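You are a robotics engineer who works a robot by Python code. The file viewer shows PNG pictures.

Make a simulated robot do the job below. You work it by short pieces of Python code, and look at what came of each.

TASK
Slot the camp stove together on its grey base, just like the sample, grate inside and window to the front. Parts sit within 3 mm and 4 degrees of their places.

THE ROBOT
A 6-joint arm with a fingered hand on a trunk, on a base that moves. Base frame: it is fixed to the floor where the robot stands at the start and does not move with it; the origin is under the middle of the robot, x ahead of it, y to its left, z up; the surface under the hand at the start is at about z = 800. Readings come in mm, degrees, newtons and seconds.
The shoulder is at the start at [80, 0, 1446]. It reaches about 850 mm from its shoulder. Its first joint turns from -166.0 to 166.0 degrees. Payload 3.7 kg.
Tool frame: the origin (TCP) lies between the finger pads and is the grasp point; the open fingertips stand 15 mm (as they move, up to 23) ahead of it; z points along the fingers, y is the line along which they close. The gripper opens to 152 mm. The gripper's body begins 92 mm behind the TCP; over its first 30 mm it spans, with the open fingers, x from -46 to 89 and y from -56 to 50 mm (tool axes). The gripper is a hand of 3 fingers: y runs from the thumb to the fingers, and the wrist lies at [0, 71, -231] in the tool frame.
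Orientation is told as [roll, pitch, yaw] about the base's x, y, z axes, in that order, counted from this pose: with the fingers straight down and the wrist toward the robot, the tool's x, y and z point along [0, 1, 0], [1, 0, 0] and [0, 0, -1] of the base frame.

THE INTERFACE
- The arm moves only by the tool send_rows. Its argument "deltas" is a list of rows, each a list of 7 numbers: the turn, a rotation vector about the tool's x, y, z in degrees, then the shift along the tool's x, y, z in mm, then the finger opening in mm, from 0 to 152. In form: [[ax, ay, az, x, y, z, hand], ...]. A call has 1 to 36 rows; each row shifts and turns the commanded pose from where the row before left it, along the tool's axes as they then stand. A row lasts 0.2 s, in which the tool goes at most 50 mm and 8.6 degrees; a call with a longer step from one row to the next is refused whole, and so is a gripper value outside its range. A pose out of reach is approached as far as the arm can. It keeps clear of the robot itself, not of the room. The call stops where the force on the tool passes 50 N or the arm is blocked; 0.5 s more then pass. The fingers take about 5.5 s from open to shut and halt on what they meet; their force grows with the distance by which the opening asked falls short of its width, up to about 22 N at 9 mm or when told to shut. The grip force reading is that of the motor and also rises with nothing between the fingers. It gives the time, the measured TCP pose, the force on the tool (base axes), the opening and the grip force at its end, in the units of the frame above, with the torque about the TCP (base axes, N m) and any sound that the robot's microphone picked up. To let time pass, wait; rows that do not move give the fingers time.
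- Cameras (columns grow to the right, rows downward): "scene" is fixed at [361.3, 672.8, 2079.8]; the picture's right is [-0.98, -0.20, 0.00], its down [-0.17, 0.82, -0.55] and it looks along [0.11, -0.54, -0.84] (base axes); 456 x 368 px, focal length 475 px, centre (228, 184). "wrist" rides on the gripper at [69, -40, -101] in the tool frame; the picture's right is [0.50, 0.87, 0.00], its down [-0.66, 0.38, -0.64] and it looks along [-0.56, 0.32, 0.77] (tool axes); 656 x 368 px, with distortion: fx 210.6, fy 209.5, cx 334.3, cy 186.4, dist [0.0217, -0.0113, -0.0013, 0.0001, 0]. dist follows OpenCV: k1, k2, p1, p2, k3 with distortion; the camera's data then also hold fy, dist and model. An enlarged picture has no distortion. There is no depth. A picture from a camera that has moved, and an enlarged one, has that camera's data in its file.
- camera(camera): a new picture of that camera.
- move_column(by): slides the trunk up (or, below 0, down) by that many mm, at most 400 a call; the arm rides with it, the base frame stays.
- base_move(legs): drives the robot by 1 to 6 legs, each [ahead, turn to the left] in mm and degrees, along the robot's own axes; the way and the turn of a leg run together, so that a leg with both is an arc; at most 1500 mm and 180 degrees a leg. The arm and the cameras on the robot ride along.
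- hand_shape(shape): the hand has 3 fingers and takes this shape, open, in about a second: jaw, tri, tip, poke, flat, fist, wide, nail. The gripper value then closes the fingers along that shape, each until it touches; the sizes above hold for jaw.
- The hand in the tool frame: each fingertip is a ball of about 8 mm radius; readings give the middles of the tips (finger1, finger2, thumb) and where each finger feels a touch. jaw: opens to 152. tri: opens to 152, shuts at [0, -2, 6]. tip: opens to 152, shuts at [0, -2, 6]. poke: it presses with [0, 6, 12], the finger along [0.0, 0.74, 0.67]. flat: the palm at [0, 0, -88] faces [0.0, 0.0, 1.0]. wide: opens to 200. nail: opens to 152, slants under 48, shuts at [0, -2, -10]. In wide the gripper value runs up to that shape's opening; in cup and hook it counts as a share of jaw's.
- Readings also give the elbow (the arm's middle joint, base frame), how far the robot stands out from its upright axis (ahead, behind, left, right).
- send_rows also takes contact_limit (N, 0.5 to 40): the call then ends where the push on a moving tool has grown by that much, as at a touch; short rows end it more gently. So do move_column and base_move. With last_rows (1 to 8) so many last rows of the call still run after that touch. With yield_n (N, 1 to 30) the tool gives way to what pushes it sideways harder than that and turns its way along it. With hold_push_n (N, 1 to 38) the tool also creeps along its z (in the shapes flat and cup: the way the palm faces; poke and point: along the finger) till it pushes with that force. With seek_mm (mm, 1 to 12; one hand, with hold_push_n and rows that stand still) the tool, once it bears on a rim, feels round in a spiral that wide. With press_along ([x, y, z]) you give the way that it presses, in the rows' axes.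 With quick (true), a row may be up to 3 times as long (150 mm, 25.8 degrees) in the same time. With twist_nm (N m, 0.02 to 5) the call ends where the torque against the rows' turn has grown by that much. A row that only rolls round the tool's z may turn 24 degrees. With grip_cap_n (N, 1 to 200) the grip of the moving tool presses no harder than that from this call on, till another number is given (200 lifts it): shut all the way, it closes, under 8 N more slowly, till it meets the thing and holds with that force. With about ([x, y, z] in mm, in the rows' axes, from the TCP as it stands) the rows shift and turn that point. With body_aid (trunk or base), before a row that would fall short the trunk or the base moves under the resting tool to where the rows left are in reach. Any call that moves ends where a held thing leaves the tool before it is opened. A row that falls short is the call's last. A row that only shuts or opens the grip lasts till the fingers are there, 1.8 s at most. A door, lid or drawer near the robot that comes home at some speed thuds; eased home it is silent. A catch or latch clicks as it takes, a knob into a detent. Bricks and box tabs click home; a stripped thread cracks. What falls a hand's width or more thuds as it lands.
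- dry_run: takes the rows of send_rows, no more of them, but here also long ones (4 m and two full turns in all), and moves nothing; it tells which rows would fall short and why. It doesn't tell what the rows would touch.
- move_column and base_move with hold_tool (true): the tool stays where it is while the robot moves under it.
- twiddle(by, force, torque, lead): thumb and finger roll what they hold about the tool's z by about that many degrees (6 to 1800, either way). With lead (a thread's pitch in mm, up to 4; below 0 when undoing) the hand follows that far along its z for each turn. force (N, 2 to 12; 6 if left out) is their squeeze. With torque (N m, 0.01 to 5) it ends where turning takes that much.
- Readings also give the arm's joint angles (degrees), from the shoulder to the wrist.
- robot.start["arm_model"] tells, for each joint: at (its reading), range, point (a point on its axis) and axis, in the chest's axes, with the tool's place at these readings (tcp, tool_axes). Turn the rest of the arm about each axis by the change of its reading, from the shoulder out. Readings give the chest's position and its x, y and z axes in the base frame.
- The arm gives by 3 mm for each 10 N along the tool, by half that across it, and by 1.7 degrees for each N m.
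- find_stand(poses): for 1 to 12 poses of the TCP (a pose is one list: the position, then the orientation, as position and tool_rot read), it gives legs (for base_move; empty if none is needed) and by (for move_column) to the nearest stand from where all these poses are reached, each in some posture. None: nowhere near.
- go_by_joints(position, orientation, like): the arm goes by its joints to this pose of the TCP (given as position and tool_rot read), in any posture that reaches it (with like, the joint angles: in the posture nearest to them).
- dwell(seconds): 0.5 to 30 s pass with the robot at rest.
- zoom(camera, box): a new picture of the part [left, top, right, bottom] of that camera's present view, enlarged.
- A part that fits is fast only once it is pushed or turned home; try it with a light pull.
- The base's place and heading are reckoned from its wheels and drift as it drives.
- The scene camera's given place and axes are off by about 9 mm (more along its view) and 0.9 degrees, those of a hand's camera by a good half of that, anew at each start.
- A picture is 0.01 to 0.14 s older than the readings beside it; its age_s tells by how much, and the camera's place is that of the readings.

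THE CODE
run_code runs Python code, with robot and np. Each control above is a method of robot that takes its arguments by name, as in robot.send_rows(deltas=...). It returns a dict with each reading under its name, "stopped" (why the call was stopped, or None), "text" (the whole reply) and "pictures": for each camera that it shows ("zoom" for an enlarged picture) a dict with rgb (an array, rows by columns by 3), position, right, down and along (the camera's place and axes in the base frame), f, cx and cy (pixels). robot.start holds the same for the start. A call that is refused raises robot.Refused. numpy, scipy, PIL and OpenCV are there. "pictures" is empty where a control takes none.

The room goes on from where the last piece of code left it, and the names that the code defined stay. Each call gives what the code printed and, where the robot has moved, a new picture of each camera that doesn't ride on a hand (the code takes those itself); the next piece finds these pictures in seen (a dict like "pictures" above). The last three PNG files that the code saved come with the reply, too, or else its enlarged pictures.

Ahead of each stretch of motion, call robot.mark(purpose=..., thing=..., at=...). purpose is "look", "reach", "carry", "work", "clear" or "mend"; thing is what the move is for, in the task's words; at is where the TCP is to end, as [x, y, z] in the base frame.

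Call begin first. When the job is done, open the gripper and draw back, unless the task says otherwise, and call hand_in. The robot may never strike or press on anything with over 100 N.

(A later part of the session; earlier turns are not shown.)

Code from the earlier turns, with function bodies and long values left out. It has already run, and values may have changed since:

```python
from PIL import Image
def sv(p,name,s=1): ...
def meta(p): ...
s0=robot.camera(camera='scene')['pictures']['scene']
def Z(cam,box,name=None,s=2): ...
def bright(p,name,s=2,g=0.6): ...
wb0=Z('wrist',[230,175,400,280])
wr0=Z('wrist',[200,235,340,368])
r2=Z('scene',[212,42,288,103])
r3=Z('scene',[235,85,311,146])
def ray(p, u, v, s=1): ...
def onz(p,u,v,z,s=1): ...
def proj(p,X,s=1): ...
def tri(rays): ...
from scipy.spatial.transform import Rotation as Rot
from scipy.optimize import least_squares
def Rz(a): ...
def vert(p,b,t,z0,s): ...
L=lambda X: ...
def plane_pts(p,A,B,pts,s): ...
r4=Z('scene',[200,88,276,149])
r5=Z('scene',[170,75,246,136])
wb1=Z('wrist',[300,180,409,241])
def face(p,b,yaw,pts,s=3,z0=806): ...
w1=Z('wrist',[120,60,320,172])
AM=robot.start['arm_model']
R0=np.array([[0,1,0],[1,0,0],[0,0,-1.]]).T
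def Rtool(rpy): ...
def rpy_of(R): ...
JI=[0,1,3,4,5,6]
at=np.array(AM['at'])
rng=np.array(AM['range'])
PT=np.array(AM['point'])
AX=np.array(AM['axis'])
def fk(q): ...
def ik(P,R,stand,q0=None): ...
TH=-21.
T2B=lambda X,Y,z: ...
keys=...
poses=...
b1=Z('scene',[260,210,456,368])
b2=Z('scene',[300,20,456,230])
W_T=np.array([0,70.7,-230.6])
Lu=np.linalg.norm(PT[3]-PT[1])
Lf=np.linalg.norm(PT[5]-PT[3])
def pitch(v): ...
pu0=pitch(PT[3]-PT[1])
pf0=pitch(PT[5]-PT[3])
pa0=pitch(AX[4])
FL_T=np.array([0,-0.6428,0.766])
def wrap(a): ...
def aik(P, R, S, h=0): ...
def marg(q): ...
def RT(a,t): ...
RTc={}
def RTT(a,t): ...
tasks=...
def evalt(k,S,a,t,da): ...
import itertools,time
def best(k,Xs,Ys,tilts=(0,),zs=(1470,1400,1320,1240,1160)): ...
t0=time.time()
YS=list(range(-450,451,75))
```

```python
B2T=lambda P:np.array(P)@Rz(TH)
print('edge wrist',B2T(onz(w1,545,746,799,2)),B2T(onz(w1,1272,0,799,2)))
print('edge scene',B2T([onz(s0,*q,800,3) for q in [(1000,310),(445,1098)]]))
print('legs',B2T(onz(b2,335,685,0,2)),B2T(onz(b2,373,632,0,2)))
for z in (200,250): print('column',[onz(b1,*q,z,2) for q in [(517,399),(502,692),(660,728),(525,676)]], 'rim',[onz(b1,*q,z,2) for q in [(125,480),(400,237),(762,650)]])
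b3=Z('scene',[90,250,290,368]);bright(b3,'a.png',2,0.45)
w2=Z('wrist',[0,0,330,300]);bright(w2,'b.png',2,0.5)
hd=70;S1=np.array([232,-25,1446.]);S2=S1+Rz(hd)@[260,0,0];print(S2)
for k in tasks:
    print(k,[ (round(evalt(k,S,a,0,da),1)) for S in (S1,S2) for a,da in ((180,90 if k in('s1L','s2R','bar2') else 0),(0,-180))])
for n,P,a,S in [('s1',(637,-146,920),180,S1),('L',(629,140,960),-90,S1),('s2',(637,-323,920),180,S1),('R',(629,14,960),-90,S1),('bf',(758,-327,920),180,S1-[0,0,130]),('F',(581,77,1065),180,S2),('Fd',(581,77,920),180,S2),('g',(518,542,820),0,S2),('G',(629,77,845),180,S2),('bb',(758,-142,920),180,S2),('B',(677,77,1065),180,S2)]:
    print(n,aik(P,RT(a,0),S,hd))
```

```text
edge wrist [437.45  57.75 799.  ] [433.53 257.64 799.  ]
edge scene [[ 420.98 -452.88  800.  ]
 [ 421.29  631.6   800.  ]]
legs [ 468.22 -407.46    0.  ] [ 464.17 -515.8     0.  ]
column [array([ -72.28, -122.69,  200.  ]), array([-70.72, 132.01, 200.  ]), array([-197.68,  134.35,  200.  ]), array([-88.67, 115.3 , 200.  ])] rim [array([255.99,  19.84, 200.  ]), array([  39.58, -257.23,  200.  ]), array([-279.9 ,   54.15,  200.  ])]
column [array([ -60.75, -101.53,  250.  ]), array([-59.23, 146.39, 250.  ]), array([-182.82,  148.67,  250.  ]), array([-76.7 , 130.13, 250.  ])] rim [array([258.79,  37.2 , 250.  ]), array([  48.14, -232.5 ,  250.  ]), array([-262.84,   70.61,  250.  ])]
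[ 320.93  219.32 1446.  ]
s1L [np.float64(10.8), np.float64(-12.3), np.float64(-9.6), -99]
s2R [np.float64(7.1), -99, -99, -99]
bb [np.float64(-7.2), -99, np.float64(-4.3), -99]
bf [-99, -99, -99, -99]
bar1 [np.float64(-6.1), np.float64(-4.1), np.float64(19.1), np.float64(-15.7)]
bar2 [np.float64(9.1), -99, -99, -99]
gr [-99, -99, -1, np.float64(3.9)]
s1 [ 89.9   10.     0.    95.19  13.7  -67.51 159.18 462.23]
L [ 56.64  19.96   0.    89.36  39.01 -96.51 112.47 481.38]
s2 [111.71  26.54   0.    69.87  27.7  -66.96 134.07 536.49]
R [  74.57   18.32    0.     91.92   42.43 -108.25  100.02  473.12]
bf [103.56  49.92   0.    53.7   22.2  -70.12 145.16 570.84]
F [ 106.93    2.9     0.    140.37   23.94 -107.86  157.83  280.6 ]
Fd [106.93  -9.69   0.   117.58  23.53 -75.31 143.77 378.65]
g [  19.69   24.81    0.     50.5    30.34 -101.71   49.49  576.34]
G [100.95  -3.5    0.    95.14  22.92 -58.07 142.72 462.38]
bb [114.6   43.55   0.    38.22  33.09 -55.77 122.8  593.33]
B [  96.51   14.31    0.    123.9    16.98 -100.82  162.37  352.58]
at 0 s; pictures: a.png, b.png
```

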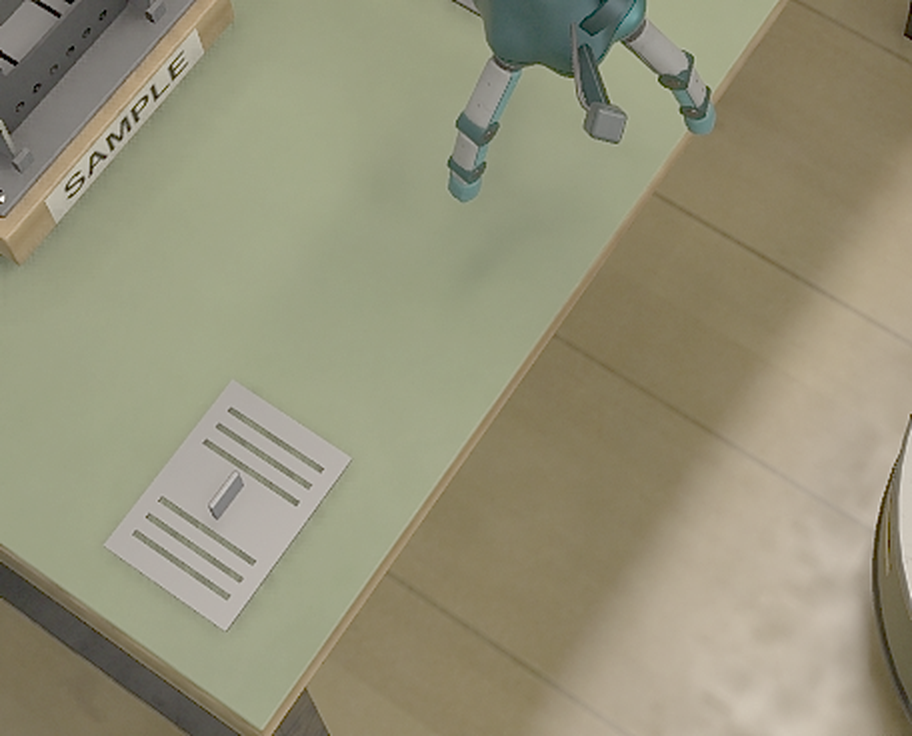

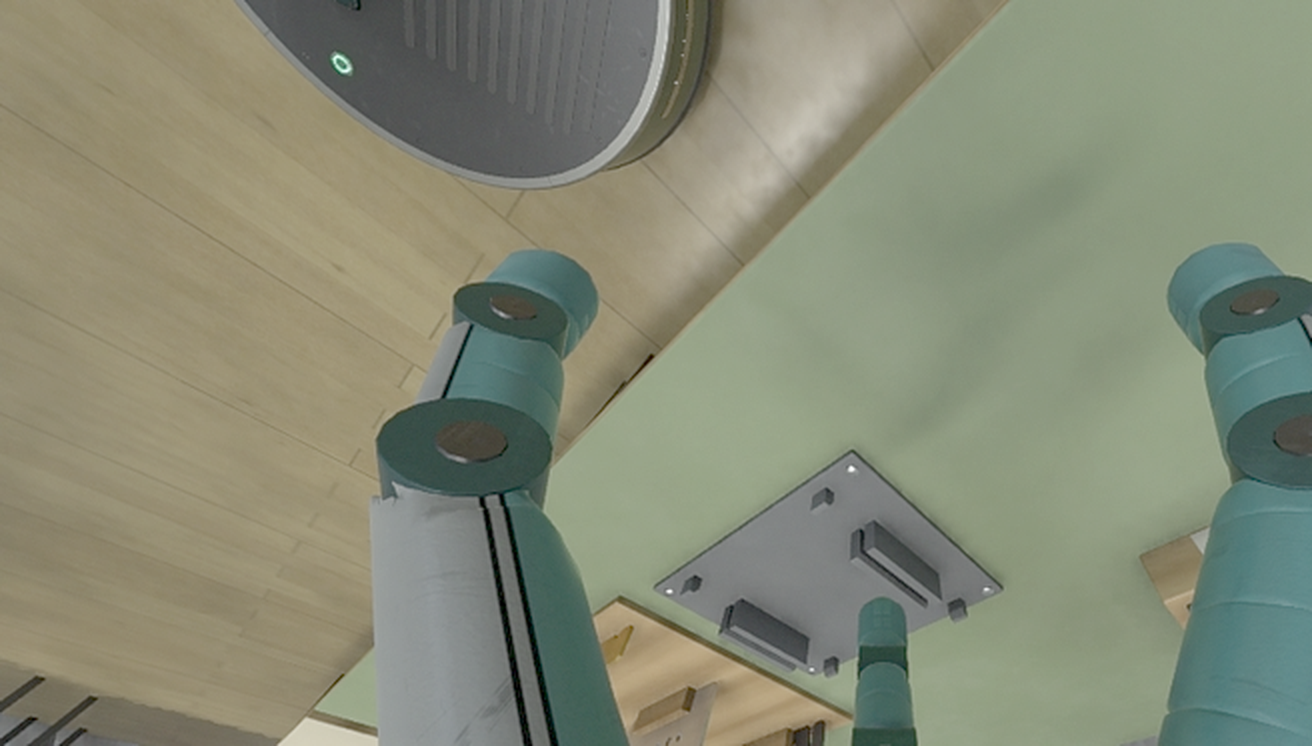

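```python
from scipy.interpolate import PchipInterpolator
ST={'r':robot.start,'grip':152.,'P':np.array(robot.start['position'],float),'R':Rtool(robot.start['tool_rot'])}
def meas(): return np.array(ST['r']['position'],float),Rtool(ST['r']['tool_rot'])
def show(r):
    print('t',r['t'],'stop',r['stopped'],'T',B2T(r['position']),'rot',r['tool_rot'],'F',r['ft_force'],'M',r['ft_torque'],'w',r['gripper_width'],r['finger_force'],'q',r['joint angles'],'chest',r['chest position'][2])
def rows_from(poses,grips):
    P,R=ST['P'],ST['R'];rows=[]
    for (p,r),g in zip(poses,grips):
        rows.append([float(v) for v in np.r_[Rot.from_matrix(R.T@r).as_rotvec(degrees=True),R.T@(p-P),g]]);P,R=p,r
    return rows
def path(wps,v=35.,w=7.5,ramp=3):
    # wps: list of (P base, rpy with continuous yaw); smooth curve through them
    e0=rpy_of(ST['R']);y1=wps[0][1][2];e0[2]=y1+wrap(e0[2]-y1)
    K=np.array([np.r_[ST['P'],e0]]+[np.r_[p,e] for p,e in wps])
    cost=lambda D:np.maximum(np.linalg.norm(D[:,:3],axis=1)/v,np.linalg.norm(D[:,3:],axis=1)/w)
    s=np.r_[0,np.cumsum(cost(np.diff(K,axis=0))+1e-6)];f=PchipInterpolator(s,K)
    ss=np.linspace(0,s[-1],600);c=np.r_[0,np.cumsum(cost(np.diff(f(ss),axis=0)))]
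    n=1
    while True:
        i=np.arange(n);sp=np.minimum(1,np.minimum(i+1,n-i)/ramp)
        if sp.sum()>=c[-1]: break
        n+=1
    u=np.interp(np.cumsum(sp)/sp.sum()*c[-1],c,ss);u[-1]=s[-1]
    return [(k[:3],Rtool(k[3:])) for k in f(u)]
def send(poses,grip=None,dry=False,**kw):
    g=ST['grip'] if grip is None else grip
    gs=list(g) if hasattr(g,'__len__') else [g]*len(poses)
    if dry: print(len(poses),robot.dry_run(deltas=rows_from(poses,gs)[:36])['text']);return
    for i in range(0,len(poses),36):
        r=robot.send_rows(deltas=rows_from(poses[i:i+36],gs[i:i+36]),**kw);ST['r']=r;ST['grip']=gs[i:i+36][-1]
        if r['stopped'] or any(k in kw for k in('hold_push_n','yield_n')): ST['P'],ST['R']=meas();break
        ST['P'],ST['R']=poses[i:i+36][-1]
    show(r);P,R=meas();print('   err',B2T(P-ST['P']),B2T(Rot.from_matrix(R@ST['R'].T).as_rotvec(degrees=True)))
    return r
def chk(poses):
    r=ST['r'];h=r['robot x, y, heading'][2];S=np.array(r['chest position'])+Rz(h)@[80,0,0]
    for p,R in poses[::3]+poses[-1:]: print(B2T(p),aik(p,R,S,h))
wb2=Z('wrist',[232,218,341,279]);wr1=Z('wrist',[215,275,345,368])
pp=path([(T2B(560,170,940),[0,0,TH-60]),(T2B(655,60,975),[0,0,TH-135])])
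chk(pp);send(pp,60,dry=True)
```

```text
[481.55 242.64 922.15] [  -5.77   51.82    0.     21.25    5.66 -112.7     8.45  605.8 ]
[499.45 228.11 925.05] None
[521.27 208.36 929.85] [   4.24   52.01    0.     22.66   25.54 -105.73   40.3   605.26]
[544.59 185.63 935.82] [   9.16   48.29    0.     32.04   33.71 -102.21   58.34  599.37]
[569.25 160.33 942.67] [ 13.49  45.42   0.    39.51  38.68 -95.33  75.59 591.86]
[595.94 130.79 951.61] [ 17.26  43.68   0.    45.02  39.98 -86.44  92.23 584.74]
[624.63  97.1  962.56] [ 20.36  43.52   0.    47.73  37.46 -76.35 108.94 580.74]
[651.55  64.27 973.56] [ 22.5   45.17   0.    46.83  31.94 -66.85 124.67 582.1 ]
[655.  60. 975.] [ 22.73  45.52   0.    46.43  31.03 -65.63 126.73 582.7 ]
23 every row is in reach
fingertips at the last pose, as now bent (base frame): [[625.0, -263.0, 970.0], [565.0, -130.0, 970.0], [710.0, -145.0, 970.0]]
at 0 s; pictures: scene, 030_zoom.png, 031_zoom.png
```

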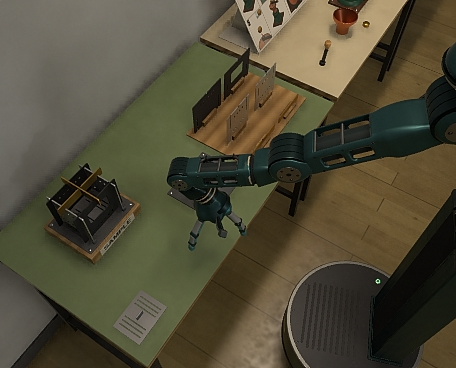

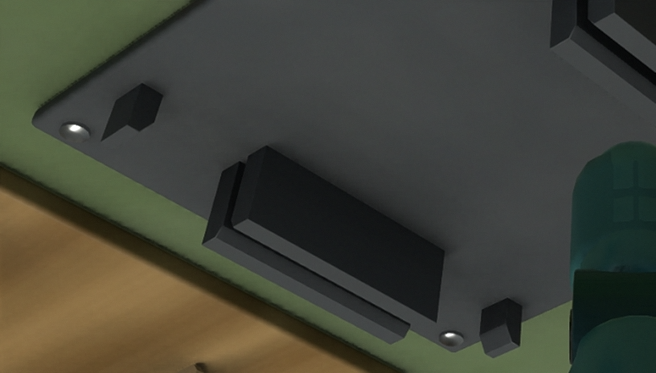

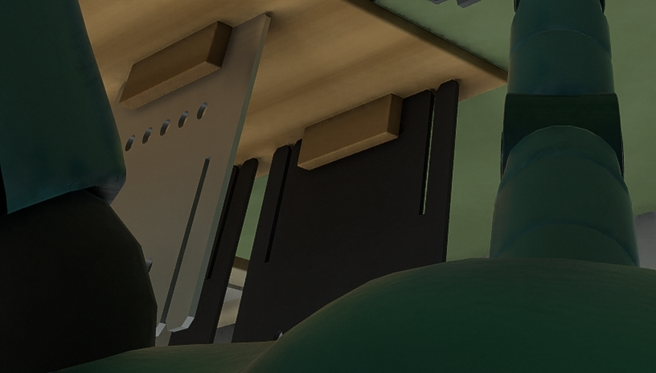

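```python
w3=Z('wrist',[400,60,600,172])
POSE0=meas()
robot.mark(purpose='reach',thing='first silver side wall',at=[float(v) for v in T2B(640,-146,920)])
pp=path([(T2B(530,185,945),[0,0,TH-60]),(T2B(650,60,975),[0,0,TH-135])])
r=send(pp,60);print(r['text']);print(r['pictures'].keys())
wA=robot.camera(camera='wrist')['pictures']['wrist'];sv(wA,'a.png',2);print(meta(wA))
```

```text
t 5.1 stop None T [650.55  59.6  974.6 ] rot [0.0, -0.1, -155.6] F [-0.3, 0.1, 0.6] M [0.01, 0.02, -0.01] w 60.3 0.0 q [23.1, 44.2, 0.0, 49.3, 30.8, -67.2, 127.0] chest 1445.9
   err [ 0.55 -0.4  -0.4 ] [-0.07  0.07  0.4 ]
t: 5.1
position: [628.7, -177.5, 974.6]
tool_rot: [0.0, -0.1, -155.6]
ft_force: [-0.3, 0.1, 0.6]
ft_torque: [0.01, 0.02, -0.01]
gripper_width: 60.3
finger_force: 0.0
shape: jaw
fingertips: [[32.7, 18.7, 6.3], [-31.8, 18.9, 6.1], [-0.8, -38.4, 6.5]]
joint angles: [23.1, 44.2, 0.0, 49.3, 30.8, -67.2, 127.0]
elbow: [323.5, -104.3, 1226.2]
joints allow a turn about the tool's z of: [30.0, -30.0]
trunk travel left (down, up): [-806.0, 34.0]
robot x, y, heading: [-1.3, -2.4, -0.2]
stands out: [720.0, 268.0, 304.0, 304.0]
chest position: [-0.4, -0.6, 1445.9]
chest axes: [[1.0, 0.0, -0.0001], [0.0, 1.0, 0.0002], [0.0001, -0.0002, 1.0]]
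dict_keys([])
{'position': array([ 693.5, -224.8, 1075.7]), 'right': array([-0.58, -0.81,  0.  ]), 'down': array([-0.62,  0.45,  0.64]), 'along': array([-0.52,  0.37, -0.77]), 'f': 210.6, 'cx': 334.3, 'cy': 186.4, 'fy': 209.5, 'dist': array([ 0.02, -0.01, -0.  ,  0.  ,  0.  ]), 'model': 'radial', 'age_s': 0.049}
at 5 s; pictures: scene, a.png
```

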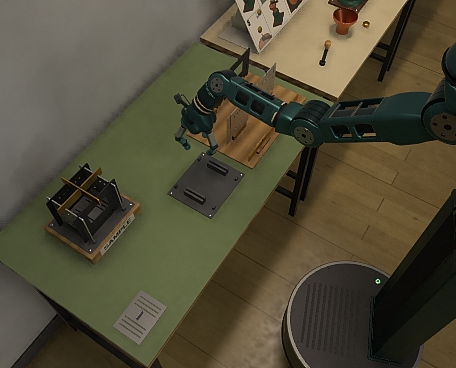

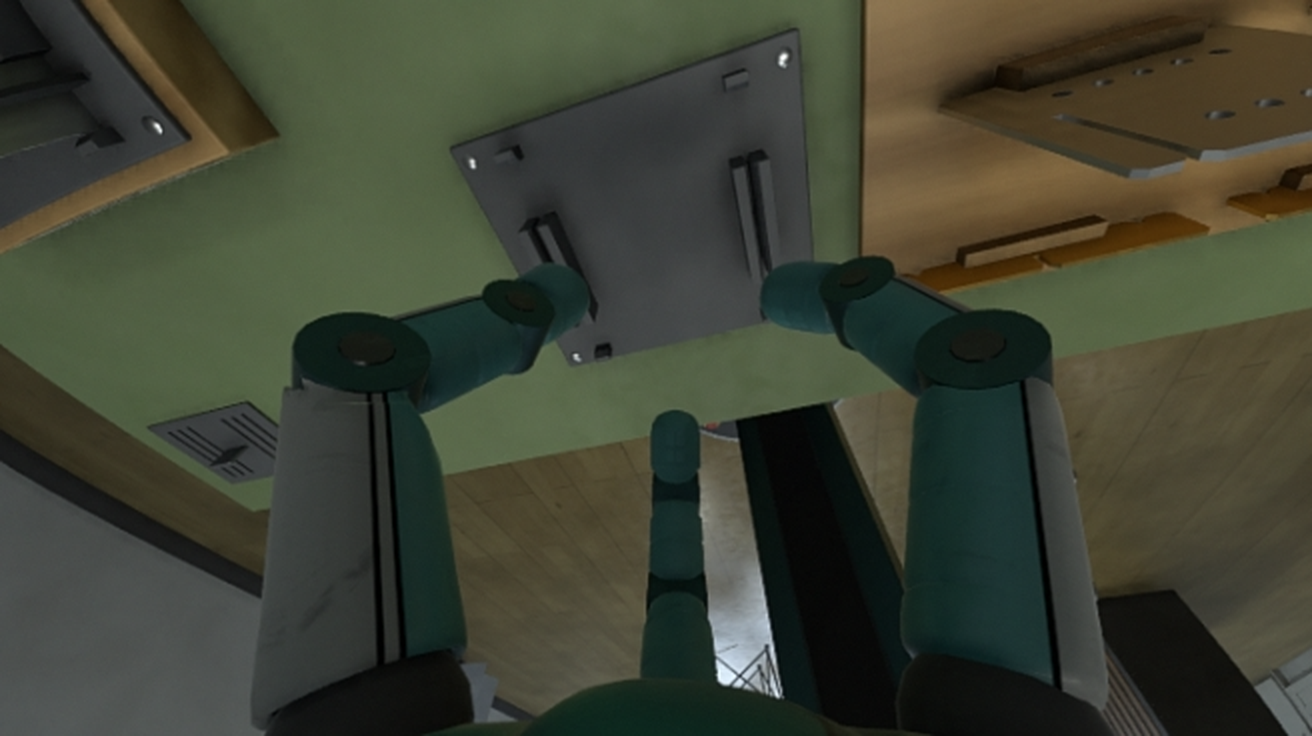

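```python
POSE1=meas();TIPS1=np.array(ST['r']['fingertips'])
a0=Z('wrist',[215,5,425,190]);bright(a0,'a.png',2)
a1=Z('wrist',[440,0,656,150]);bright(a1,'b.png',2)
a2=Z('wrist',[215,60,345,170]);a3=Z('wrist',[320,10,440,140])
sb=Z('scene',[163,150,249,220]);bright(sb,'c.png',3)
```

```text
at 5 s; pictures: a.png, b.png, c.png
```

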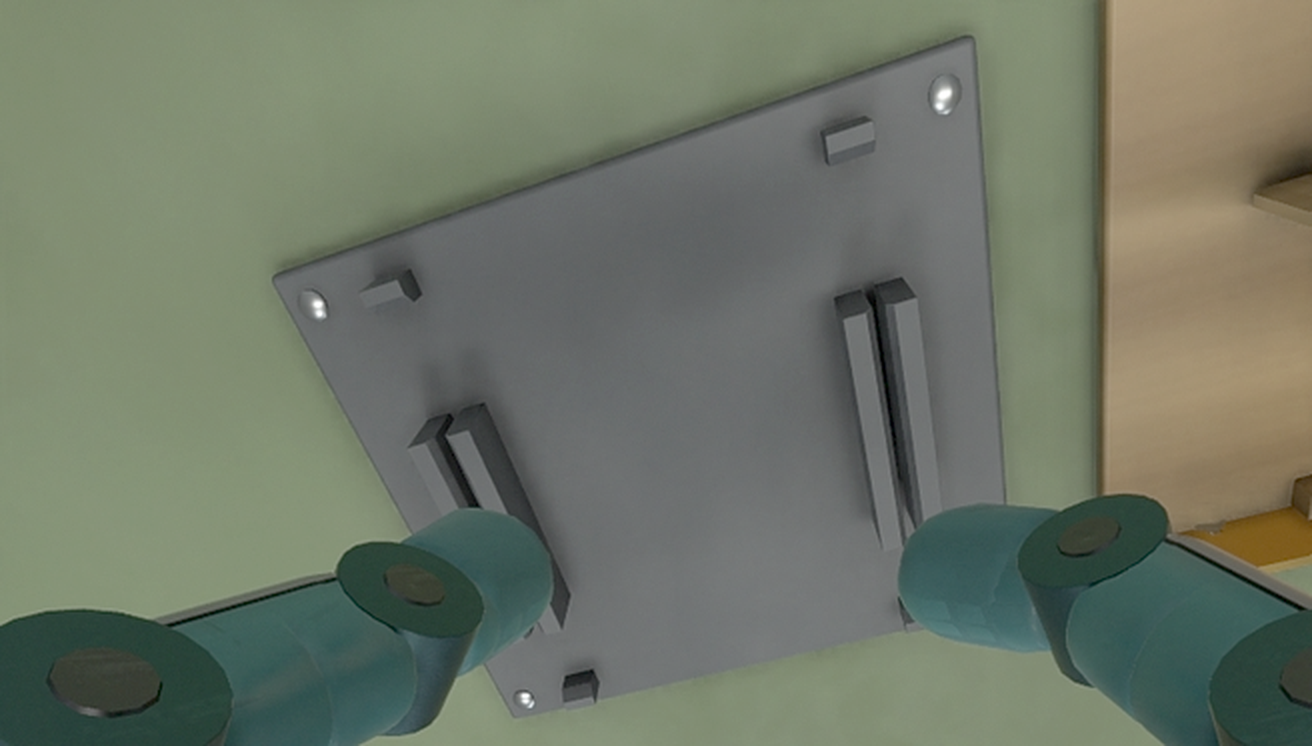

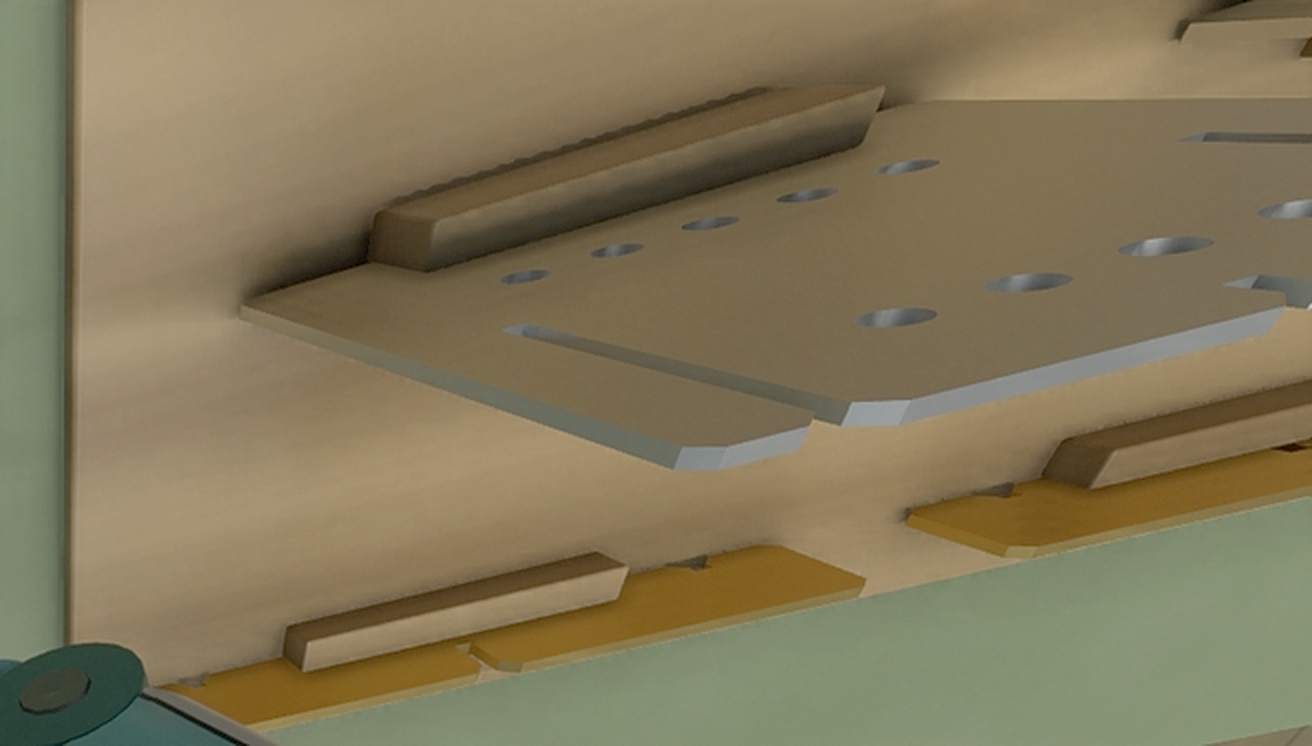

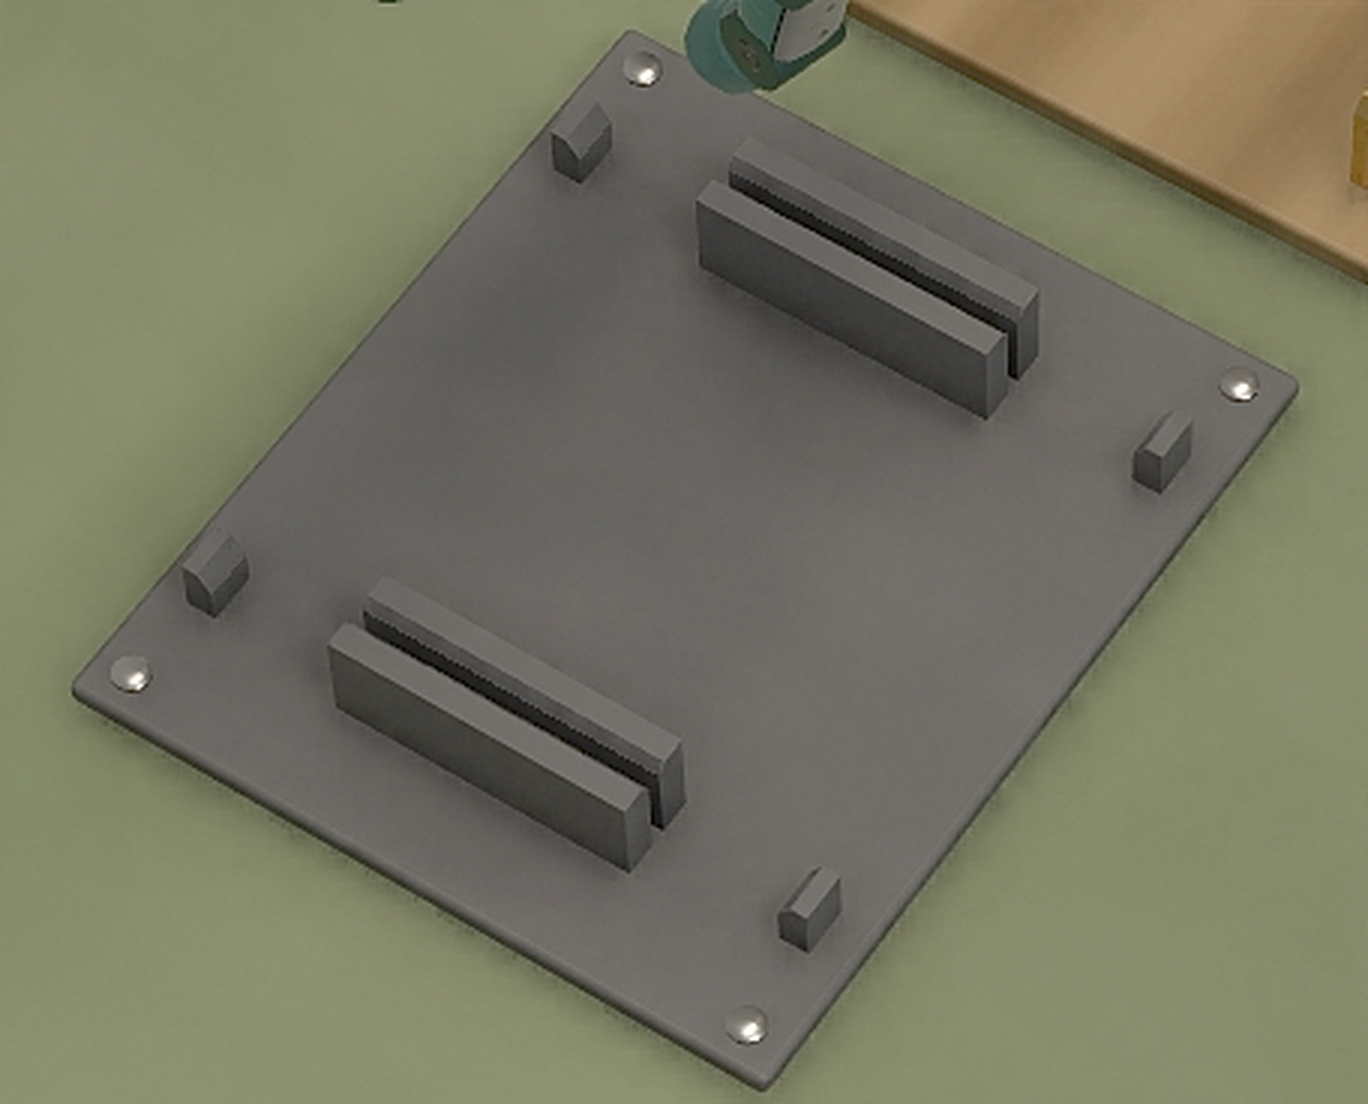

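```python
import cv2
from scipy.ndimage import map_coordinates,gaussian_filter
PV={};PR={}
def par(n,v,s): PV[n]=float(v);PR[n]=(float(v),float(s))
def par6(n,v,s):
    for i in range(6): par(f'{n}.{i}',v[i],s[i])
def g6(n,V=None): V=PV if V is None else V;return np.array([V[f'{n}.{i}'] for i in range(6)])
class Rec(dict):
    def __init__(s,d): s.d=d;s.used=set()
    def __getitem__(s,k): s.used.add(k);return s.d[k]
def eul(a):
    x,y,z=np.radians(a);cx,sx,cy,sy,cz,sz=np.cos(x),np.sin(x),np.cos(y),np.sin(y),np.cos(z),np.sin(z)
    return np.array([[cz*cy,cz*sy*sx-sz*cx,cz*sy*cx+sz*sx],[sz*cy,sz*sy*sx+cz*cx,sz*sy*cx-cz*sx],[-sy,cy*sx,cy*cx]])
for n,v,s in [('t',3,.5),('H',129,5),('Hk',129,5),('ls',66,3),('lk',81,3),('a',49,3),('b',64,3),('g',2,.5),('c',3,1),('cs',3,1),('csz',4,1),('sd',65,4),('kd',65,4),('nd',9,3),('ng',2.2,.6),('hr',3.2,1),('hp',15.7,1),('h1',41,4),('h2',104,4),('h3',14,5),
  ('rl',35,2),('rg',2,.5),('rw',10,1),('rh',22.5,2),('rc',2.5,1),('rcz',3,1),('sx',68,3),('sx1',74,3),('sh',12.5,2),('sc',3,1),('scz',4,1),('sw',6,1),('scx',74,3),('scy',90,3),
  ('Hb',30,3),('lb1',82,3),('lb2',67,3),('bn',5,2),('bm',15,2),('bg',2.2,.6),('wl',38,4),('w0',52,6),('w1',104,6),
  ('gx',46,2),('gy',60.5,2),('gt',2,1),('tl',13,2),('tt',2,.7),('tz',25,5),('qx',35,2),('q0',20.5,2),('qp',11.7,1),('qw',1.9,.5)]: par(n,v,s)
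def circ(y,z,r): a=np.arange(12)*np.pi/6;return np.c_[y+r*np.cos(a),z+r*np.sin(a)]
def mir(h): h=np.array(h,float);return np.r_[h,(h*[-1,1])[::-1]]
def rect(x0,x1,y0,y1): return np.array([(x0,y0),(x1,y0),(x1,y1),(x0,y1)],float)
def model(kind,V):
    if kind=='base':
        o=[];b,rg,rw,rh,rc,rcz,rl,sx,sx1,sh,sc,scz,sw=[V[k] for k in 'b rg rw rh rc rcz rl sx sx1 sh sc scz sw'.split()]
        for s in(1,-1):
            for h in(1,-1):
                o.append((0,-rl,rl,[np.array([(s*b+h*rg,0),(s*b+h*rw,0),(s*b+h*rw,rh),(s*b+h*(rg+rc),rh),(s*b+h*rg,rh-rcz)])]))
                o.append((1,s*b-sw,s*b+sw,[np.array([(h*sx,0),(h*sx1,0),(h*sx1,sh),(h*(sx+sc),sh),(h*sx,sh-scz)])]))
        return o
    if kind=='grate':
        lo=[rect(-V['gx'],V['gx'],-V['gy'],V['gy'])]+[rect(-V['qx'],V['qx'],s*(V['q0']+i*V['qp'])-V['qw'],s*(V['q0']+i*V['qp'])+V['qw']) for s in(1,-1) for i in range(3)]
        return [(2,0,V['gt'],lo),(2,V['gt'],V['tz'],[rect(-V['tt'],V['tt'],-V['tl'],V['tl'])])]
    t=V['t']/2;c=V['c'];cs=V['cs'];cz=V['csz']
    if kind=='side':
        l,H,a,g,ng=V['ls'],V['H'],V['a'],V['g'],V['ng'];sd=V['sd']
        o=mir([(l-c,0),(l,c),(l,H-c),(l-c,H),(a+g+cs,H),(a+g,H-cz),(a+g,sd),(a-g,sd),(a-g,H-cz),(a-g-cs,H),(ng+cs,H),(ng,H-cz),(ng,H-V['nd'])])
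        return [(0,-t,t,[o]+[circ((i-2)*V['hp'],V['h1'],V['hr']) for i in range(5)]+[circ((i-1.5)*V['hp'],V['h2'],V['hr']) for i in range(4)])]
    if kind in('back','front'):
        l,H,a,g,ng=V['lk'],V['Hk'],V['b'],V['g'],V['ng'];sd=V['kd']
        o=mir([(a-g-cs,0),(a-g,cz),(a-g,sd),(a+g,sd),(a+g,cz),(a+g+cs,0),(l-c,0),(l,c),(l,H-c),(l-c,H),(ng+cs,H),(ng,H-cz),(ng,H-V['nd'])])
        ex=[circ((i-2.5)*V['hp'],V['h2'],V['hr']) for i in range(6)] if kind=='back' else [rect(-V['wl'],V['wl'],V['w0'],V['w1'])]
        return [(0,-t,t,[o]+ex+[circ((i-2.5)*V['hp'],V['h3'],V['hr']) for i in range(6)])]
    if kind in('bar1','bar2'):
        H,g,bn,bm=V['Hb'],V['bg'],V['bn'],V['bm'];l,a=(V['lb1'],V['b']) if kind=='bar1' else (V['lb2'],V['a'])
        h=[(a-g-cs,0),(a-g,cz),(a-g,bn),(a+g,bn),(a+g,cz),(a+g+cs,0),(l-c,0),(l,c),(l,H-c),(l-c,H)]
        h=h+[(g+cs,H),(g,H-cz),(g,H-bm)] if kind=='bar1' else [(g,bm),(g,cz),(g+cs,0)]+h
        return [(0,-t,t,[mir(h)])]
def to3(ax,v,L2):
    return np.insert(L2,ax,v,axis=1)
def edges(m):
    A=[];B=[]
    for ax,lo,hi,loops in m:
        for Lp in loops:
            a=to3(ax,lo,Lp);b=to3(ax,hi,Lp);A+=[a,b];B+=[np.roll(a,-1,0),np.roll(b,-1,0)]
            if len(Lp)!=12: A.append(a);B.append(b)
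    return np.concatenate(A),np.concatenate(B)
_mk={}
def occl(m,X,Cm):
    hid=np.zeros(len(X),bool);D=Cm-X;D=D/np.linalg.norm(D,axis=1)[:,None];D[np.abs(D)<1e-9]=1e-9
    for ax,lo,hi,loops in m:
        mn=loops[0].min(0);mx=loops[0].max(0);b0=np.insert(mn,ax,lo+.05);b1_=np.insert(mx,ax,hi-.05)
        t0=(b0-X)/D;t1=(b1_-X)/D;ta=np.maximum(np.minimum(t0,t1).max(1),0);tb=np.maximum(t0,t1).min(1);k=np.where((tb>ta)&~hid)[0]
        if not len(k): continue
        key=np.concatenate(loops).round(1).tobytes()
        if key not in _mk:
            if len(_mk)>100:_mk.clear()
            M=np.zeros((int((mx[1]-mn[1])*10)+12,int((mx[0]-mn[0])*10)+12),np.uint8)
            for j,Lp in enumerate(loops): cv2.fillPoly(M,[np.round((Lp-mn)*10+5).astype(np.int32)],int(j==0))
            _mk[key]=cv2.erode(M,np.ones((3,3),np.uint8))
        M=_mk[key];tt=ta[k,None]+(tb-ta)[k,None]*(np.linspace(.03,1,24)**2)
        Q=np.delete(X[k,None]+tt[...,None]*D[k,None],ax,axis=2);I=np.round((Q-mn)*10+5).astype(int)
        hid[k]=M[np.clip(I[...,1],0,M.shape[0]-1),np.clip(I[...,0],0,M.shape[1]-1)].any(1)
    return hid
RB=Rz(TH)
par6('scene',[0]*6,[8,8,10,.7,.7,.7]);par6('mount',[0]*6,[4,4,5,.4,.4,.4]);par6('st0',[0]*6,[1e-3]*6)
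def camera(v,V):
    p=v['p'];Rc=RB.T@np.c_[p['right'],p['down'],p['along']];Pc=RB.T@p['position']
    m=g6('scene' if v['cam']=='scene' else 'mount',V);Pc=Pc+Rc@m[:3];Rc=Rc@eul(m[3:])
    if v['cam']!='scene':
        P0,Rt0=STN[v['cam']][1:];P1,R1=tool(v['cam'],V);dR=R1@Rt0.T;Pc=P1+dR@(Pc-P0);Rc=dR@Rc
    return Pc,Rc
STN={};PIV=np.array([620,70,800.])
def station(n,pose,stand): STN[n]=(stand,RB.T@pose[0],RB.T@pose[1]);par6(n,[0]*6,[.25,.25,.25,.06,.06,.06])
def tool(n,V):
    st,P,R=STN[n];e=g6(n,V);s=g6(st,V);Rs=eul(s[3:])
    return PIV+s[:3]+Rs@(P+e[:3]-PIV),Rs@eul(e[3:])@R
OBJ={}
def obj(n,kind,v,s,held=False,holder=0): OBJ[n]=dict(kind=kind,held=held,holder=holder);par6(n,v,s)
def opose(n,V,v=None):
    q=g6(n,V);P,R=q[:3],eul(q[3:])
    if OBJ[n]['held']:
        Pt,Rt=tool(v['stn'],V);Rh=Rt@R0.T;return Pt+Rh@P,Rh@R
    return P,R
def prj(v,V,n,X):
    Pc,Rc=camera(v,V);P,R=opose(n,V,v);Y=(X@R.T+P-Pc)@Rc;p=v['p']
    return np.c_[p['cx']+p['f']*Y[:,0]/Y[:,2],p['cy']+p['f']*Y[:,1]/Y[:,2]],Y[:,2]
VW={}
def view(name,p,cam,objs,stn=None,occ=()):
    im=p['rgb'].astype(np.float32);g=gaussian_filter(255*(im/255)**.6,(.7,.7,0));sm=gaussian_filter(im,(1.5,1.5,0))
    teal=((sm[...,1]>1.3*sm[...,0]+2)&(sm[...,2]>1.1*sm[...,0]+1)).astype(np.uint8)
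    VW[name]=dict(p=p,cam=cam,objs=list(objs),occ=list(occ),stn=stn or cam,g=g,mask=cv2.dilate(teal,np.ones((11,11),np.uint8)),m={},pts={})
def samples(v,n,step=5):
    A,B=edges(model(OBJ[n]['kind'],PV));ua,za=prj(v,PV,n,A);ub,zb=prj(v,PV,n,B);ln=np.linalg.norm(ub-ua,axis=1)
    ei=[];fr=[]
    for i in np.where((za>10)&(zb>10)&(ln>2.5))[0]:
        k=int(min(max(1,ln[i]//step),300));ei+=[i]*k;fr+=list((np.arange(k)+.5)/k)
    ei=np.array(ei,int);fr=np.array(fr)
    if not len(ei): return ei,fr,np.zeros((0,2)),np.zeros((0,2)),fr
    X=A[ei]+(B-A)[ei]*fr[:,None];u,_=prj(v,PV,n,X);T=(ub-ua)[ei]/ln[ei,None];h,w_=v['mask'].shape
    ok=(u[:,0]>4)&(u[:,0]<w_-4)&(u[:,1]>4)&(u[:,1]<h-4);ok[ok]=v['mask'][u[ok,1].astype(int),u[ok,0].astype(int)]==0
    if OBJ[n]['kind']=='base' or OBJ[n]['holder']: ok&=X[:,2]>.5
    ei,fr,X,u,T=ei[ok],fr[ok],X[ok],u[ok],T[ok]
    P,R=opose(n,PV,v);Xw=X@R.T+P;Pc,_=camera(v,PV);hid=np.zeros(len(X),bool)
    for o in v['objs']+v['occ']:
        P,R=opose(o,PV,v);m=model(OBJ[o]['kind'],PV)
        if OBJ[o]['holder']: m=m+[(0,-11,11,[rect(-42,42,-1,OBJ[o]['holder']+1.5)])]
        hid|=occl(m,(Xw-P)@R,(Pc-P)@R)
    k=~hid;return ei[k],fr[k],u[k],T[k],ln[ei[k]]
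def match(name,rg=4,only=None,thr=1.3):
    v=VW[name]
    for n in v['objs']:
        if only and n not in only: continue
        ei,fr,u,T,ln=samples(v,n);v['m'].pop(n,None)
        if len(ei)<3: continue
        N=np.c_[-T[:,1],T[:,0]];s=np.arange(-rg-1,rg+1.01,.5);tl=np.linspace(-1,1,5)[None,:]*np.minimum(3,ln/3)[:,None]
        Q=u[:,None,None]+N[:,None,None]*s[None,:,None,None]+T[:,None,None]*tl[:,None,:,None]-.5
        I=np.stack([map_coordinates(v['g'][...,c],[Q[...,1],Q[...,0]],order=1,mode='nearest') for c in range(3)],-1)
        Gs=np.gradient(I,.5,axis=1);G=np.linalg.norm(Gs.mean(2),axis=-1)/1.73;Gt=np.linalg.norm(I[:,:,-1]-I[:,:,0],axis=-1)/1.73/(2*tl[:,-1:])
        pk=(G[:,1:-1]>=G[:,:-2])&(G[:,1:-1]>G[:,2:])&(G[:,1:-1]>thr)&(Gt[:,1:-1]<.4*G[:,1:-1])&(G[:,1:-1]>.3*G.max(1,keepdims=True))
        sc_=pk*np.sqrt(G[:,1:-1])*np.exp(-.5*(s[1:-1]/(.6*rg))**2);j=sc_.argmax(1)+1;ok=sc_.max(1)>0;i=np.arange(len(j))
        g0,g1_,g2=G[i,j-1],G[i,j],G[i,j+1];d=s[j]+.25*(g0-g2)/np.minimum(g0-2*g1_+g2,-1e-6)
        cnt=np.bincount(ei[ok],minlength=ei.max()+1)[ei]
        wt=np.minimum(1,g1_/4)/np.sqrt(1+cnt/6.)
        if ok.sum()>2: v['m'][n]=(ei[ok],fr[ok],(u+N*d[:,None])[ok],N[ok],wt[ok],len(ei))
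def res_e(v,n,V):
    ei,fr,u,N,wt,_=v['m'][n];A,B=edges(model(OBJ[n]['kind'],V));X=A[ei]+(B-A)[ei]*fr[:,None]
    return ((prj(v,V,n,X)[0]-u)*N).sum(1)
def res_p(v,n,V):
    f,u=v['pts'][n];return (prj(v,V,n,np.array(f(V),float))[0]-u).ravel()
EXTRA=[];SD={}
def solve(names,free=None,it=3,c=1.,pts=False):
    for _ in range(it):
        blocks=[]
        gs=[(lambda V,v=VW[k],n=n:res_p(v,n,V),1.,3.) for k in names for n in VW[k]['pts']] if pts else [(lambda V,v=VW[k],n=n:res_e(v,n,V),VW[k]['m'][n][4]/.6,c) for k in names for n in VW[k]['m']]
        for f,wt,cc in gs+[(e,1.,1e3) for e in EXTRA]:
            rc=Rec(PV);r=f(rc);ks=[k for k in sorted(rc.used) if free is None or k in free or k.split('.')[0] in free]
            if not ks: continue
            J=np.zeros((len(r),len(ks)))
            for j,k in enumerate(ks):
                x=PV[k];PV[k]=x+1e-3;J[:,j]=(f(PV)-r)/1e-3;PV[k]=x
            W=wt/np.sqrt(1+(r/cc)**2);blocks.append((ks,J*W[:,None],r*W))
        K=sorted({k for b in blocks for k in b[0]});ix={k:i for i,k in enumerate(K)}
        Hs=np.diag([1/PR[k][1]**2 for k in K]);g=np.array([(PV[k]-PR[k][0])/PR[k][1]**2 for k in K])
        for ks,J,r in blocks:
            i=[ix[k] for k in ks];Hs[np.ix_(i,i)]+=J.T@J;g[i]+=J.T@r
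        Cv=np.linalg.inv(Hs);dx=-Cv@g
        for k,d,s in zip(K,dx,np.sqrt(np.diag(Cv))): PV[k]+=d;SD[k]=s
def fit(names,free=None,rgs=(6,4,3,2),only=None):
    for rg in rgs:
        for k in names: match(k,rg,only)
        solve(names,free,2,c=rg/4)
def rep(*ns):
    for n in ns: print(n,g6(n),'+-',np.array([SD.get(f'{n}.{i}',0) for i in range(6)]))
def stats(names):
    for k in names: print(k,{n:'%d/%d %.2f'%(len(m[0]),m[5],np.median(np.abs(res_e(VW[k],n,PV)))) for n,m in VW[k]['m'].items()})
def dims(): print(' '.join('%s=%.2f'%(k,PV[k]) for k in PV if '.' not in k and k in SD))
def draw(name,fn=None,s=2):
    v=VW[name];im=cv2.resize((255*(v['p']['rgb']/255.)**.6).astype(np.uint8),None,fx=s,fy=s,interpolation=cv2.INTER_CUBIC)
    for j,n in enumerate(v['objs']):
        for q in samples(v,n,4)[2]: cv2.circle(im,(int((q[0]*s-.5)*16),int((q[1]*s-.5)*16)),14,[(255,0,0),(0,255,255),(255,0,255),(0,255,0),(255,255,0),(60,120,255),(255,128,0),(255,255,255)][j%8],-1,cv2.LINE_AA,4)
    if fn: Image.fromarray(im).save(fn)
    return im
station('k0',POSE0,'st0');station('k1',POSE1,'st0')
obj('B','base',[625,77,804,0,0,0],[20,20,6,.02,.02,3])
RS=[20,20,8,.1,1.2,2]
obj('s1','side',[639,-146,806,0,0,0],RS,holder=22);obj('s2','side',[639,-323,806,0,0,0],RS,holder=22)
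obj('bb','back',[760,-142,806,0,0,0],RS,holder=22);obj('bf','front',[760,-327,806,0,0,0],RS,holder=22)
obj('b1','bar1',[540,-145,806,0,0,0],RS,holder=12);obj('b2','bar2',[540,-323,806,0,0,0],RS,holder=12)
RACK=['s1','s2','bb','bf','b1','b2']
EXTRA.append(lambda V:np.array([(V[n+'.2']-V['s1.2'])/.05 for n in RACK[1:]]))
for n,p,c,o in [('wb0',wb0,'k0',['B']),('wb1',wb1,'k0',['B']),('wb2',wb2,'k0',['B']),('wr0',wr0,'k0',['s1','bb']),('a0',a0,'k1',['B']),('a2',a2,'k1',['B']),('a3',a3,'k1',['B']),('a1',a1,'k1',['s1','b1','b2']),('sb',sb,'scene',['B']),('r2',r2,'scene',['bf','s2']),('r3',r3,'scene',['s2','b1','b2']),('r4',r4,'scene',['s1']),('r5',r5,'scene',['bb'])]: view(n,p,c,o)
def scr(sg): return lambda V:[(a*V['scx'],b*V['scy'],.7) for a,b in sg]
VW['wb0']['pts']['B']=(lambda V:scr([(-1,1),(1,1),(1,-1),(-1,-1)])(V)+[(-V['rl'],V['b']+V['rw'],V['rh']),(V['rl'],V['b']+V['rw'],V['rh']),(-V['rl'],-V['b']+V['rw'],V['rh']),(V['rl'],-V['b']+V['rw'],V['rh'])],np.array([(722,84),(1140,452),(599,700),(158,458),(791,319),(1000,484),(361,560),(583,680)])/2)
VW['a0']['pts']['B']=(scr([(-1,1),(1,1),(1,-1)]),np.array([(524,699),(314,304),(945,94)])/2)
VW['sb']['pts']['B']=(scr([(-1,1),(1,1),(1,-1),(-1,-1)]),np.array([(747,1025),(131,674),(643,69),(1240,384)])/3)
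def hol(s,i1,i2): return lambda V:[(s*V['t']/2,i*V['hp'],V['h1']) for i in i1]+[(s*V['t']/2,i*V['hp'],V['h2']) for i in i2]
VW['r4']['pts']['s1']=(lambda V:hol(-1,[2,0,-2],[1.5,-1.5])(V)+[(-1.5,V['ls']-3,V['H']),(-1.5,-V['ls']+3,V['H']),(-1.5,V['ls']-3,0)],np.array([(596,771),(687,662),(776,554),(624,514),(764,350),(501,562),(885,113),(500,1024)])/3)
VW['a1']['pts']['s1']=(lambda V:hol(1,[2,0,-2],[1.5,-.5])(V)+[(1.5,V['ls']-3,V['H'])],np.array([(526,276),(710,223),(908,167),(897,318),(1166,246),(727,447)])/2)
VW['wr0']['pts']['s1']=(hol(-1,[2,0,-2],[]),np.array([(535,380),(484,402),(435,424)])/2)
VW['r5']['pts']['bb']=(lambda V:hol(-1,[],[2.5,-2.5])(V)+[(-1.5,V['lk']-3,V['Hk']),(-1.5,-V['lk']+3,V['Hk']),(-1.5,V['lk']-3,0)],np.array([(553,552),(795,287),(420,591),(911,64),(458,1053)])/3)
VW['r2']['pts']['bf']=(lambda V:[(-1.5,V['lk']-3,V['Hk']),(-1.5,-V['lk']+3,V['Hk']),(-1.5,V['lk']-3,0),(-1.5,V['wl'],V['w0']),(-1.5,-V['wl'],V['w1'])],np.array([(238,582),(681,107),(226,1054),(343,757),(564,342)])/3)
VW['r2']['pts']['s2']=(hol(-1,[2,0,-2],[1.5,-1.5]),np.array([(871,1007),(953,908),(1034,811),(913,746),(1039,597)])/3)
VW['r3']['pts']['b2']=(lambda V:[(-1.5,V['lb2']-3,V['Hb']),(-1.5,-V['lb2']+3,V['Hb']),(-1.5,V['lb2']-3,0)],np.array([(806,590),(1138,165),(797,690)])/3)
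VW['a1']['pts']['b2']=(lambda V:[(1.5,V['lb2']-3,V['Hb'])],np.array([(1036,546)])/2)
VW['r3']['pts']['b1']=(lambda V:[(-1.5,-V['lb1']+3,V['Hb']),(-1.5,-5,V['Hb'])],np.array([(716,707),(511,972)])/3)
VW['a1']['pts']['b1']=(lambda V:[(1.5,-V['lb1']+3,V['Hb']),(1.5,-5,V['Hb'])],np.array([(864,588),(524,664)])/2)
ALL=list(VW);solve(ALL,it=6,pts=True);rep('scene','mount','k0','k1','B',*RACK);dims()
for k in ALL:
    for n in VW[k]['pts']: print(k,n,np.abs(res_p(VW[k],n,PV)).max().round(2))
```

```text
scene [ 0.52 -6.79 10.66  0.26 -0.23 -0.52] +- [5.3  5.11 7.5  0.19 0.2  0.26]
mount [-1.93  0.11  1.54  0.37 -0.41  0.41] +- [1.22 1.68 2.23 0.12 0.21 0.23]
k0 [-0.01  0.01 -0.01  0.01  0.    0.  ] +- [0.25 0.25 0.24 0.06 0.06 0.06]
k1 [-0.01  0.01  0.01  0.   -0.   -0.01] +- [0.25 0.25 0.24 0.06 0.06 0.06]
B [622.78  77.34 804.83  -0.     0.     0.48] +- [0.68 0.63 2.5  0.02 0.02 0.29]
s1 [ 654.79 -156.45  806.54    0.01   -0.05    0.57] +- [1.6  1.78 2.48 0.09 0.21 0.34]
s2 [ 656.57 -335.79  806.54    0.     -0.2     0.46] +- [2.44 2.82 2.49 0.1  0.5  0.65]
bb [ 774.62 -150.95  806.54   -0.     -0.2     0.3 ] +- [2.01 2.13 2.49 0.1  0.42 0.39]
bf [ 775.87 -335.23  806.54    0.     -1.32    0.08] +- [2.68 3.1  2.49 0.1  0.42 0.41]
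b1 [ 555.07 -153.05  806.54   -0.01   -0.01    0.4 ] +- [1.64 1.72 2.49 0.1  1.2  0.5 ]
b2 [ 556.43 -336.46  806.54   -0.02    0.56    0.31] +- [2.34 2.73 2.49 0.1  0.95 0.43]
t=3.22 H=129.48 Hk=129.12 ls=67.80 lk=82.47 b=64.51 hp=15.94 h1=40.07 h2=103.82 rl=35.43 rw=9.95 rh=23.62 scx=74.60 scy=90.46 Hb=29.99 lb1=84.28 lb2=69.47 wl=38.91 w0=49.47 w1=99.16
wb0 B 0.64
wr0 s1 0.43
a0 B 0.4
a1 s1 0.48
a1 b2 0.34
a1 b1 0.45
sb B 0.32
r2 bf 0.36
r2 s2 0.09
r3 b2 0.82
r3 b1 0.46
r4 s1 0.72
r5 bb 0.34
at 5 s; pictures: none, as the robot has not moved
```

```python
for n,v,s in [('a',49.7,2),('sx',68.5,2),('sx1',75,2)]: par(n,v,s)
t0=time.time();fit(ALL,rgs=(4,3,3,2,2));print(time.time()-t0)
rep('scene','mount','k0','k1','B',*RACK);dims();stats(ALL)
draw('a1','a.png');draw('wb0','b.png');draw('r3','c.png',3)
```

```text
2.6168456077575684
scene [-0.35 -8.42  7.86  0.19 -0.2  -0.59] +- [3.69 2.11 6.29 0.06 0.15 0.23]
mount [-1.64 -0.31  1.39  0.41 -0.46  0.39] +- [0.98 1.57 2.05 0.05 0.18 0.21]
k0 [-0.01  0.01  0.08  0.02  0.04  0.05] +- [0.25 0.25 0.22 0.05 0.05 0.04]
k1 [-0.01  0.01 -0.08  0.01  0.03 -0.07] +- [0.25 0.25 0.22 0.05 0.05 0.04]
B [622.96  77.44 805.41  -0.01  -0.01   0.51] +- [0.48 0.48 2.66 0.02 0.02 0.27]
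s1 [ 654.99 -156.69  806.1    -0.02   -0.01    0.52] +- [1.45 1.38 2.42 0.05 0.06 0.27]
s2 [ 656.57 -336.19  806.1    -0.01    0.01    0.53] +- [2.25 2.13 2.42 0.08 0.09 0.27]
bb [ 774.51 -150.68  806.09    0.01    0.01    0.55] +- [1.68 1.67 2.42 0.07 0.1  0.27]
bf [ 776.28 -335.25  806.1    -0.02   -1.31    0.52] +- [2.41 2.34 2.42 0.08 0.1  0.27]
b1 [ 555.19 -152.74  806.1     0.01    0.12    0.53] +- [1.35 1.27 2.42 0.08 0.32 0.28]
b2 [ 556.92 -337.22  806.1     0.      0.03    0.52] +- [2.2  2.06 2.42 0.08 0.28 0.28]
t=3.03 H=129.69 Hk=129.60 ls=67.89 lk=82.77 a=49.89 b=64.79 g=2.03 c=3.03 cs=3.52 csz=3.57 sd=64.83 kd=64.74 nd=10.03 ng=2.07 hr=3.98 hp=16.00 h1=39.84 h2=103.66 h3=14.64 rl=35.79 rg=1.74 rw=9.91 rh=22.60 rc=1.98 rcz=2.88 sx=68.63 sx1=75.66 sh=12.56 sc=3.11 scz=4.90 sw=5.93 scx=74.60 scy=90.46 Hb=29.83 lb1=84.67 lb2=69.87 bn=5.91 bm=14.89 bg=1.98 wl=39.93 w0=49.75 w1=99.82
wb0 {'B': '418/454 0.14'}
wb1 {'B': '273/302 0.17'}
wb2 {'B': '457/493 0.22'}
wr0 {'s1': '181/348 0.11', 'bb': '148/193 0.15'}
a0 {'B': '233/251 0.09'}
a2 {'B': '199/215 0.11'}
a3 {'B': '272/283 0.10'}
a1 {'s1': '478/501 0.09', 'b1': '152/163 0.09', 'b2': '93/98 0.10'}
sb {'B': '367/377 0.10'}
r2 {'bf': '344/356 0.06', 's2': '228/272 0.07'}
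r3 {'s2': '105/124 0.08', 'b1': '81/86 0.06', 'b2': '96/100 0.06'}
r4 {'s1': '274/305 0.08'}
r5 {'bb': '315/333 0.11'}
at 5 s; pictures: a.png, b.png, c.png
```

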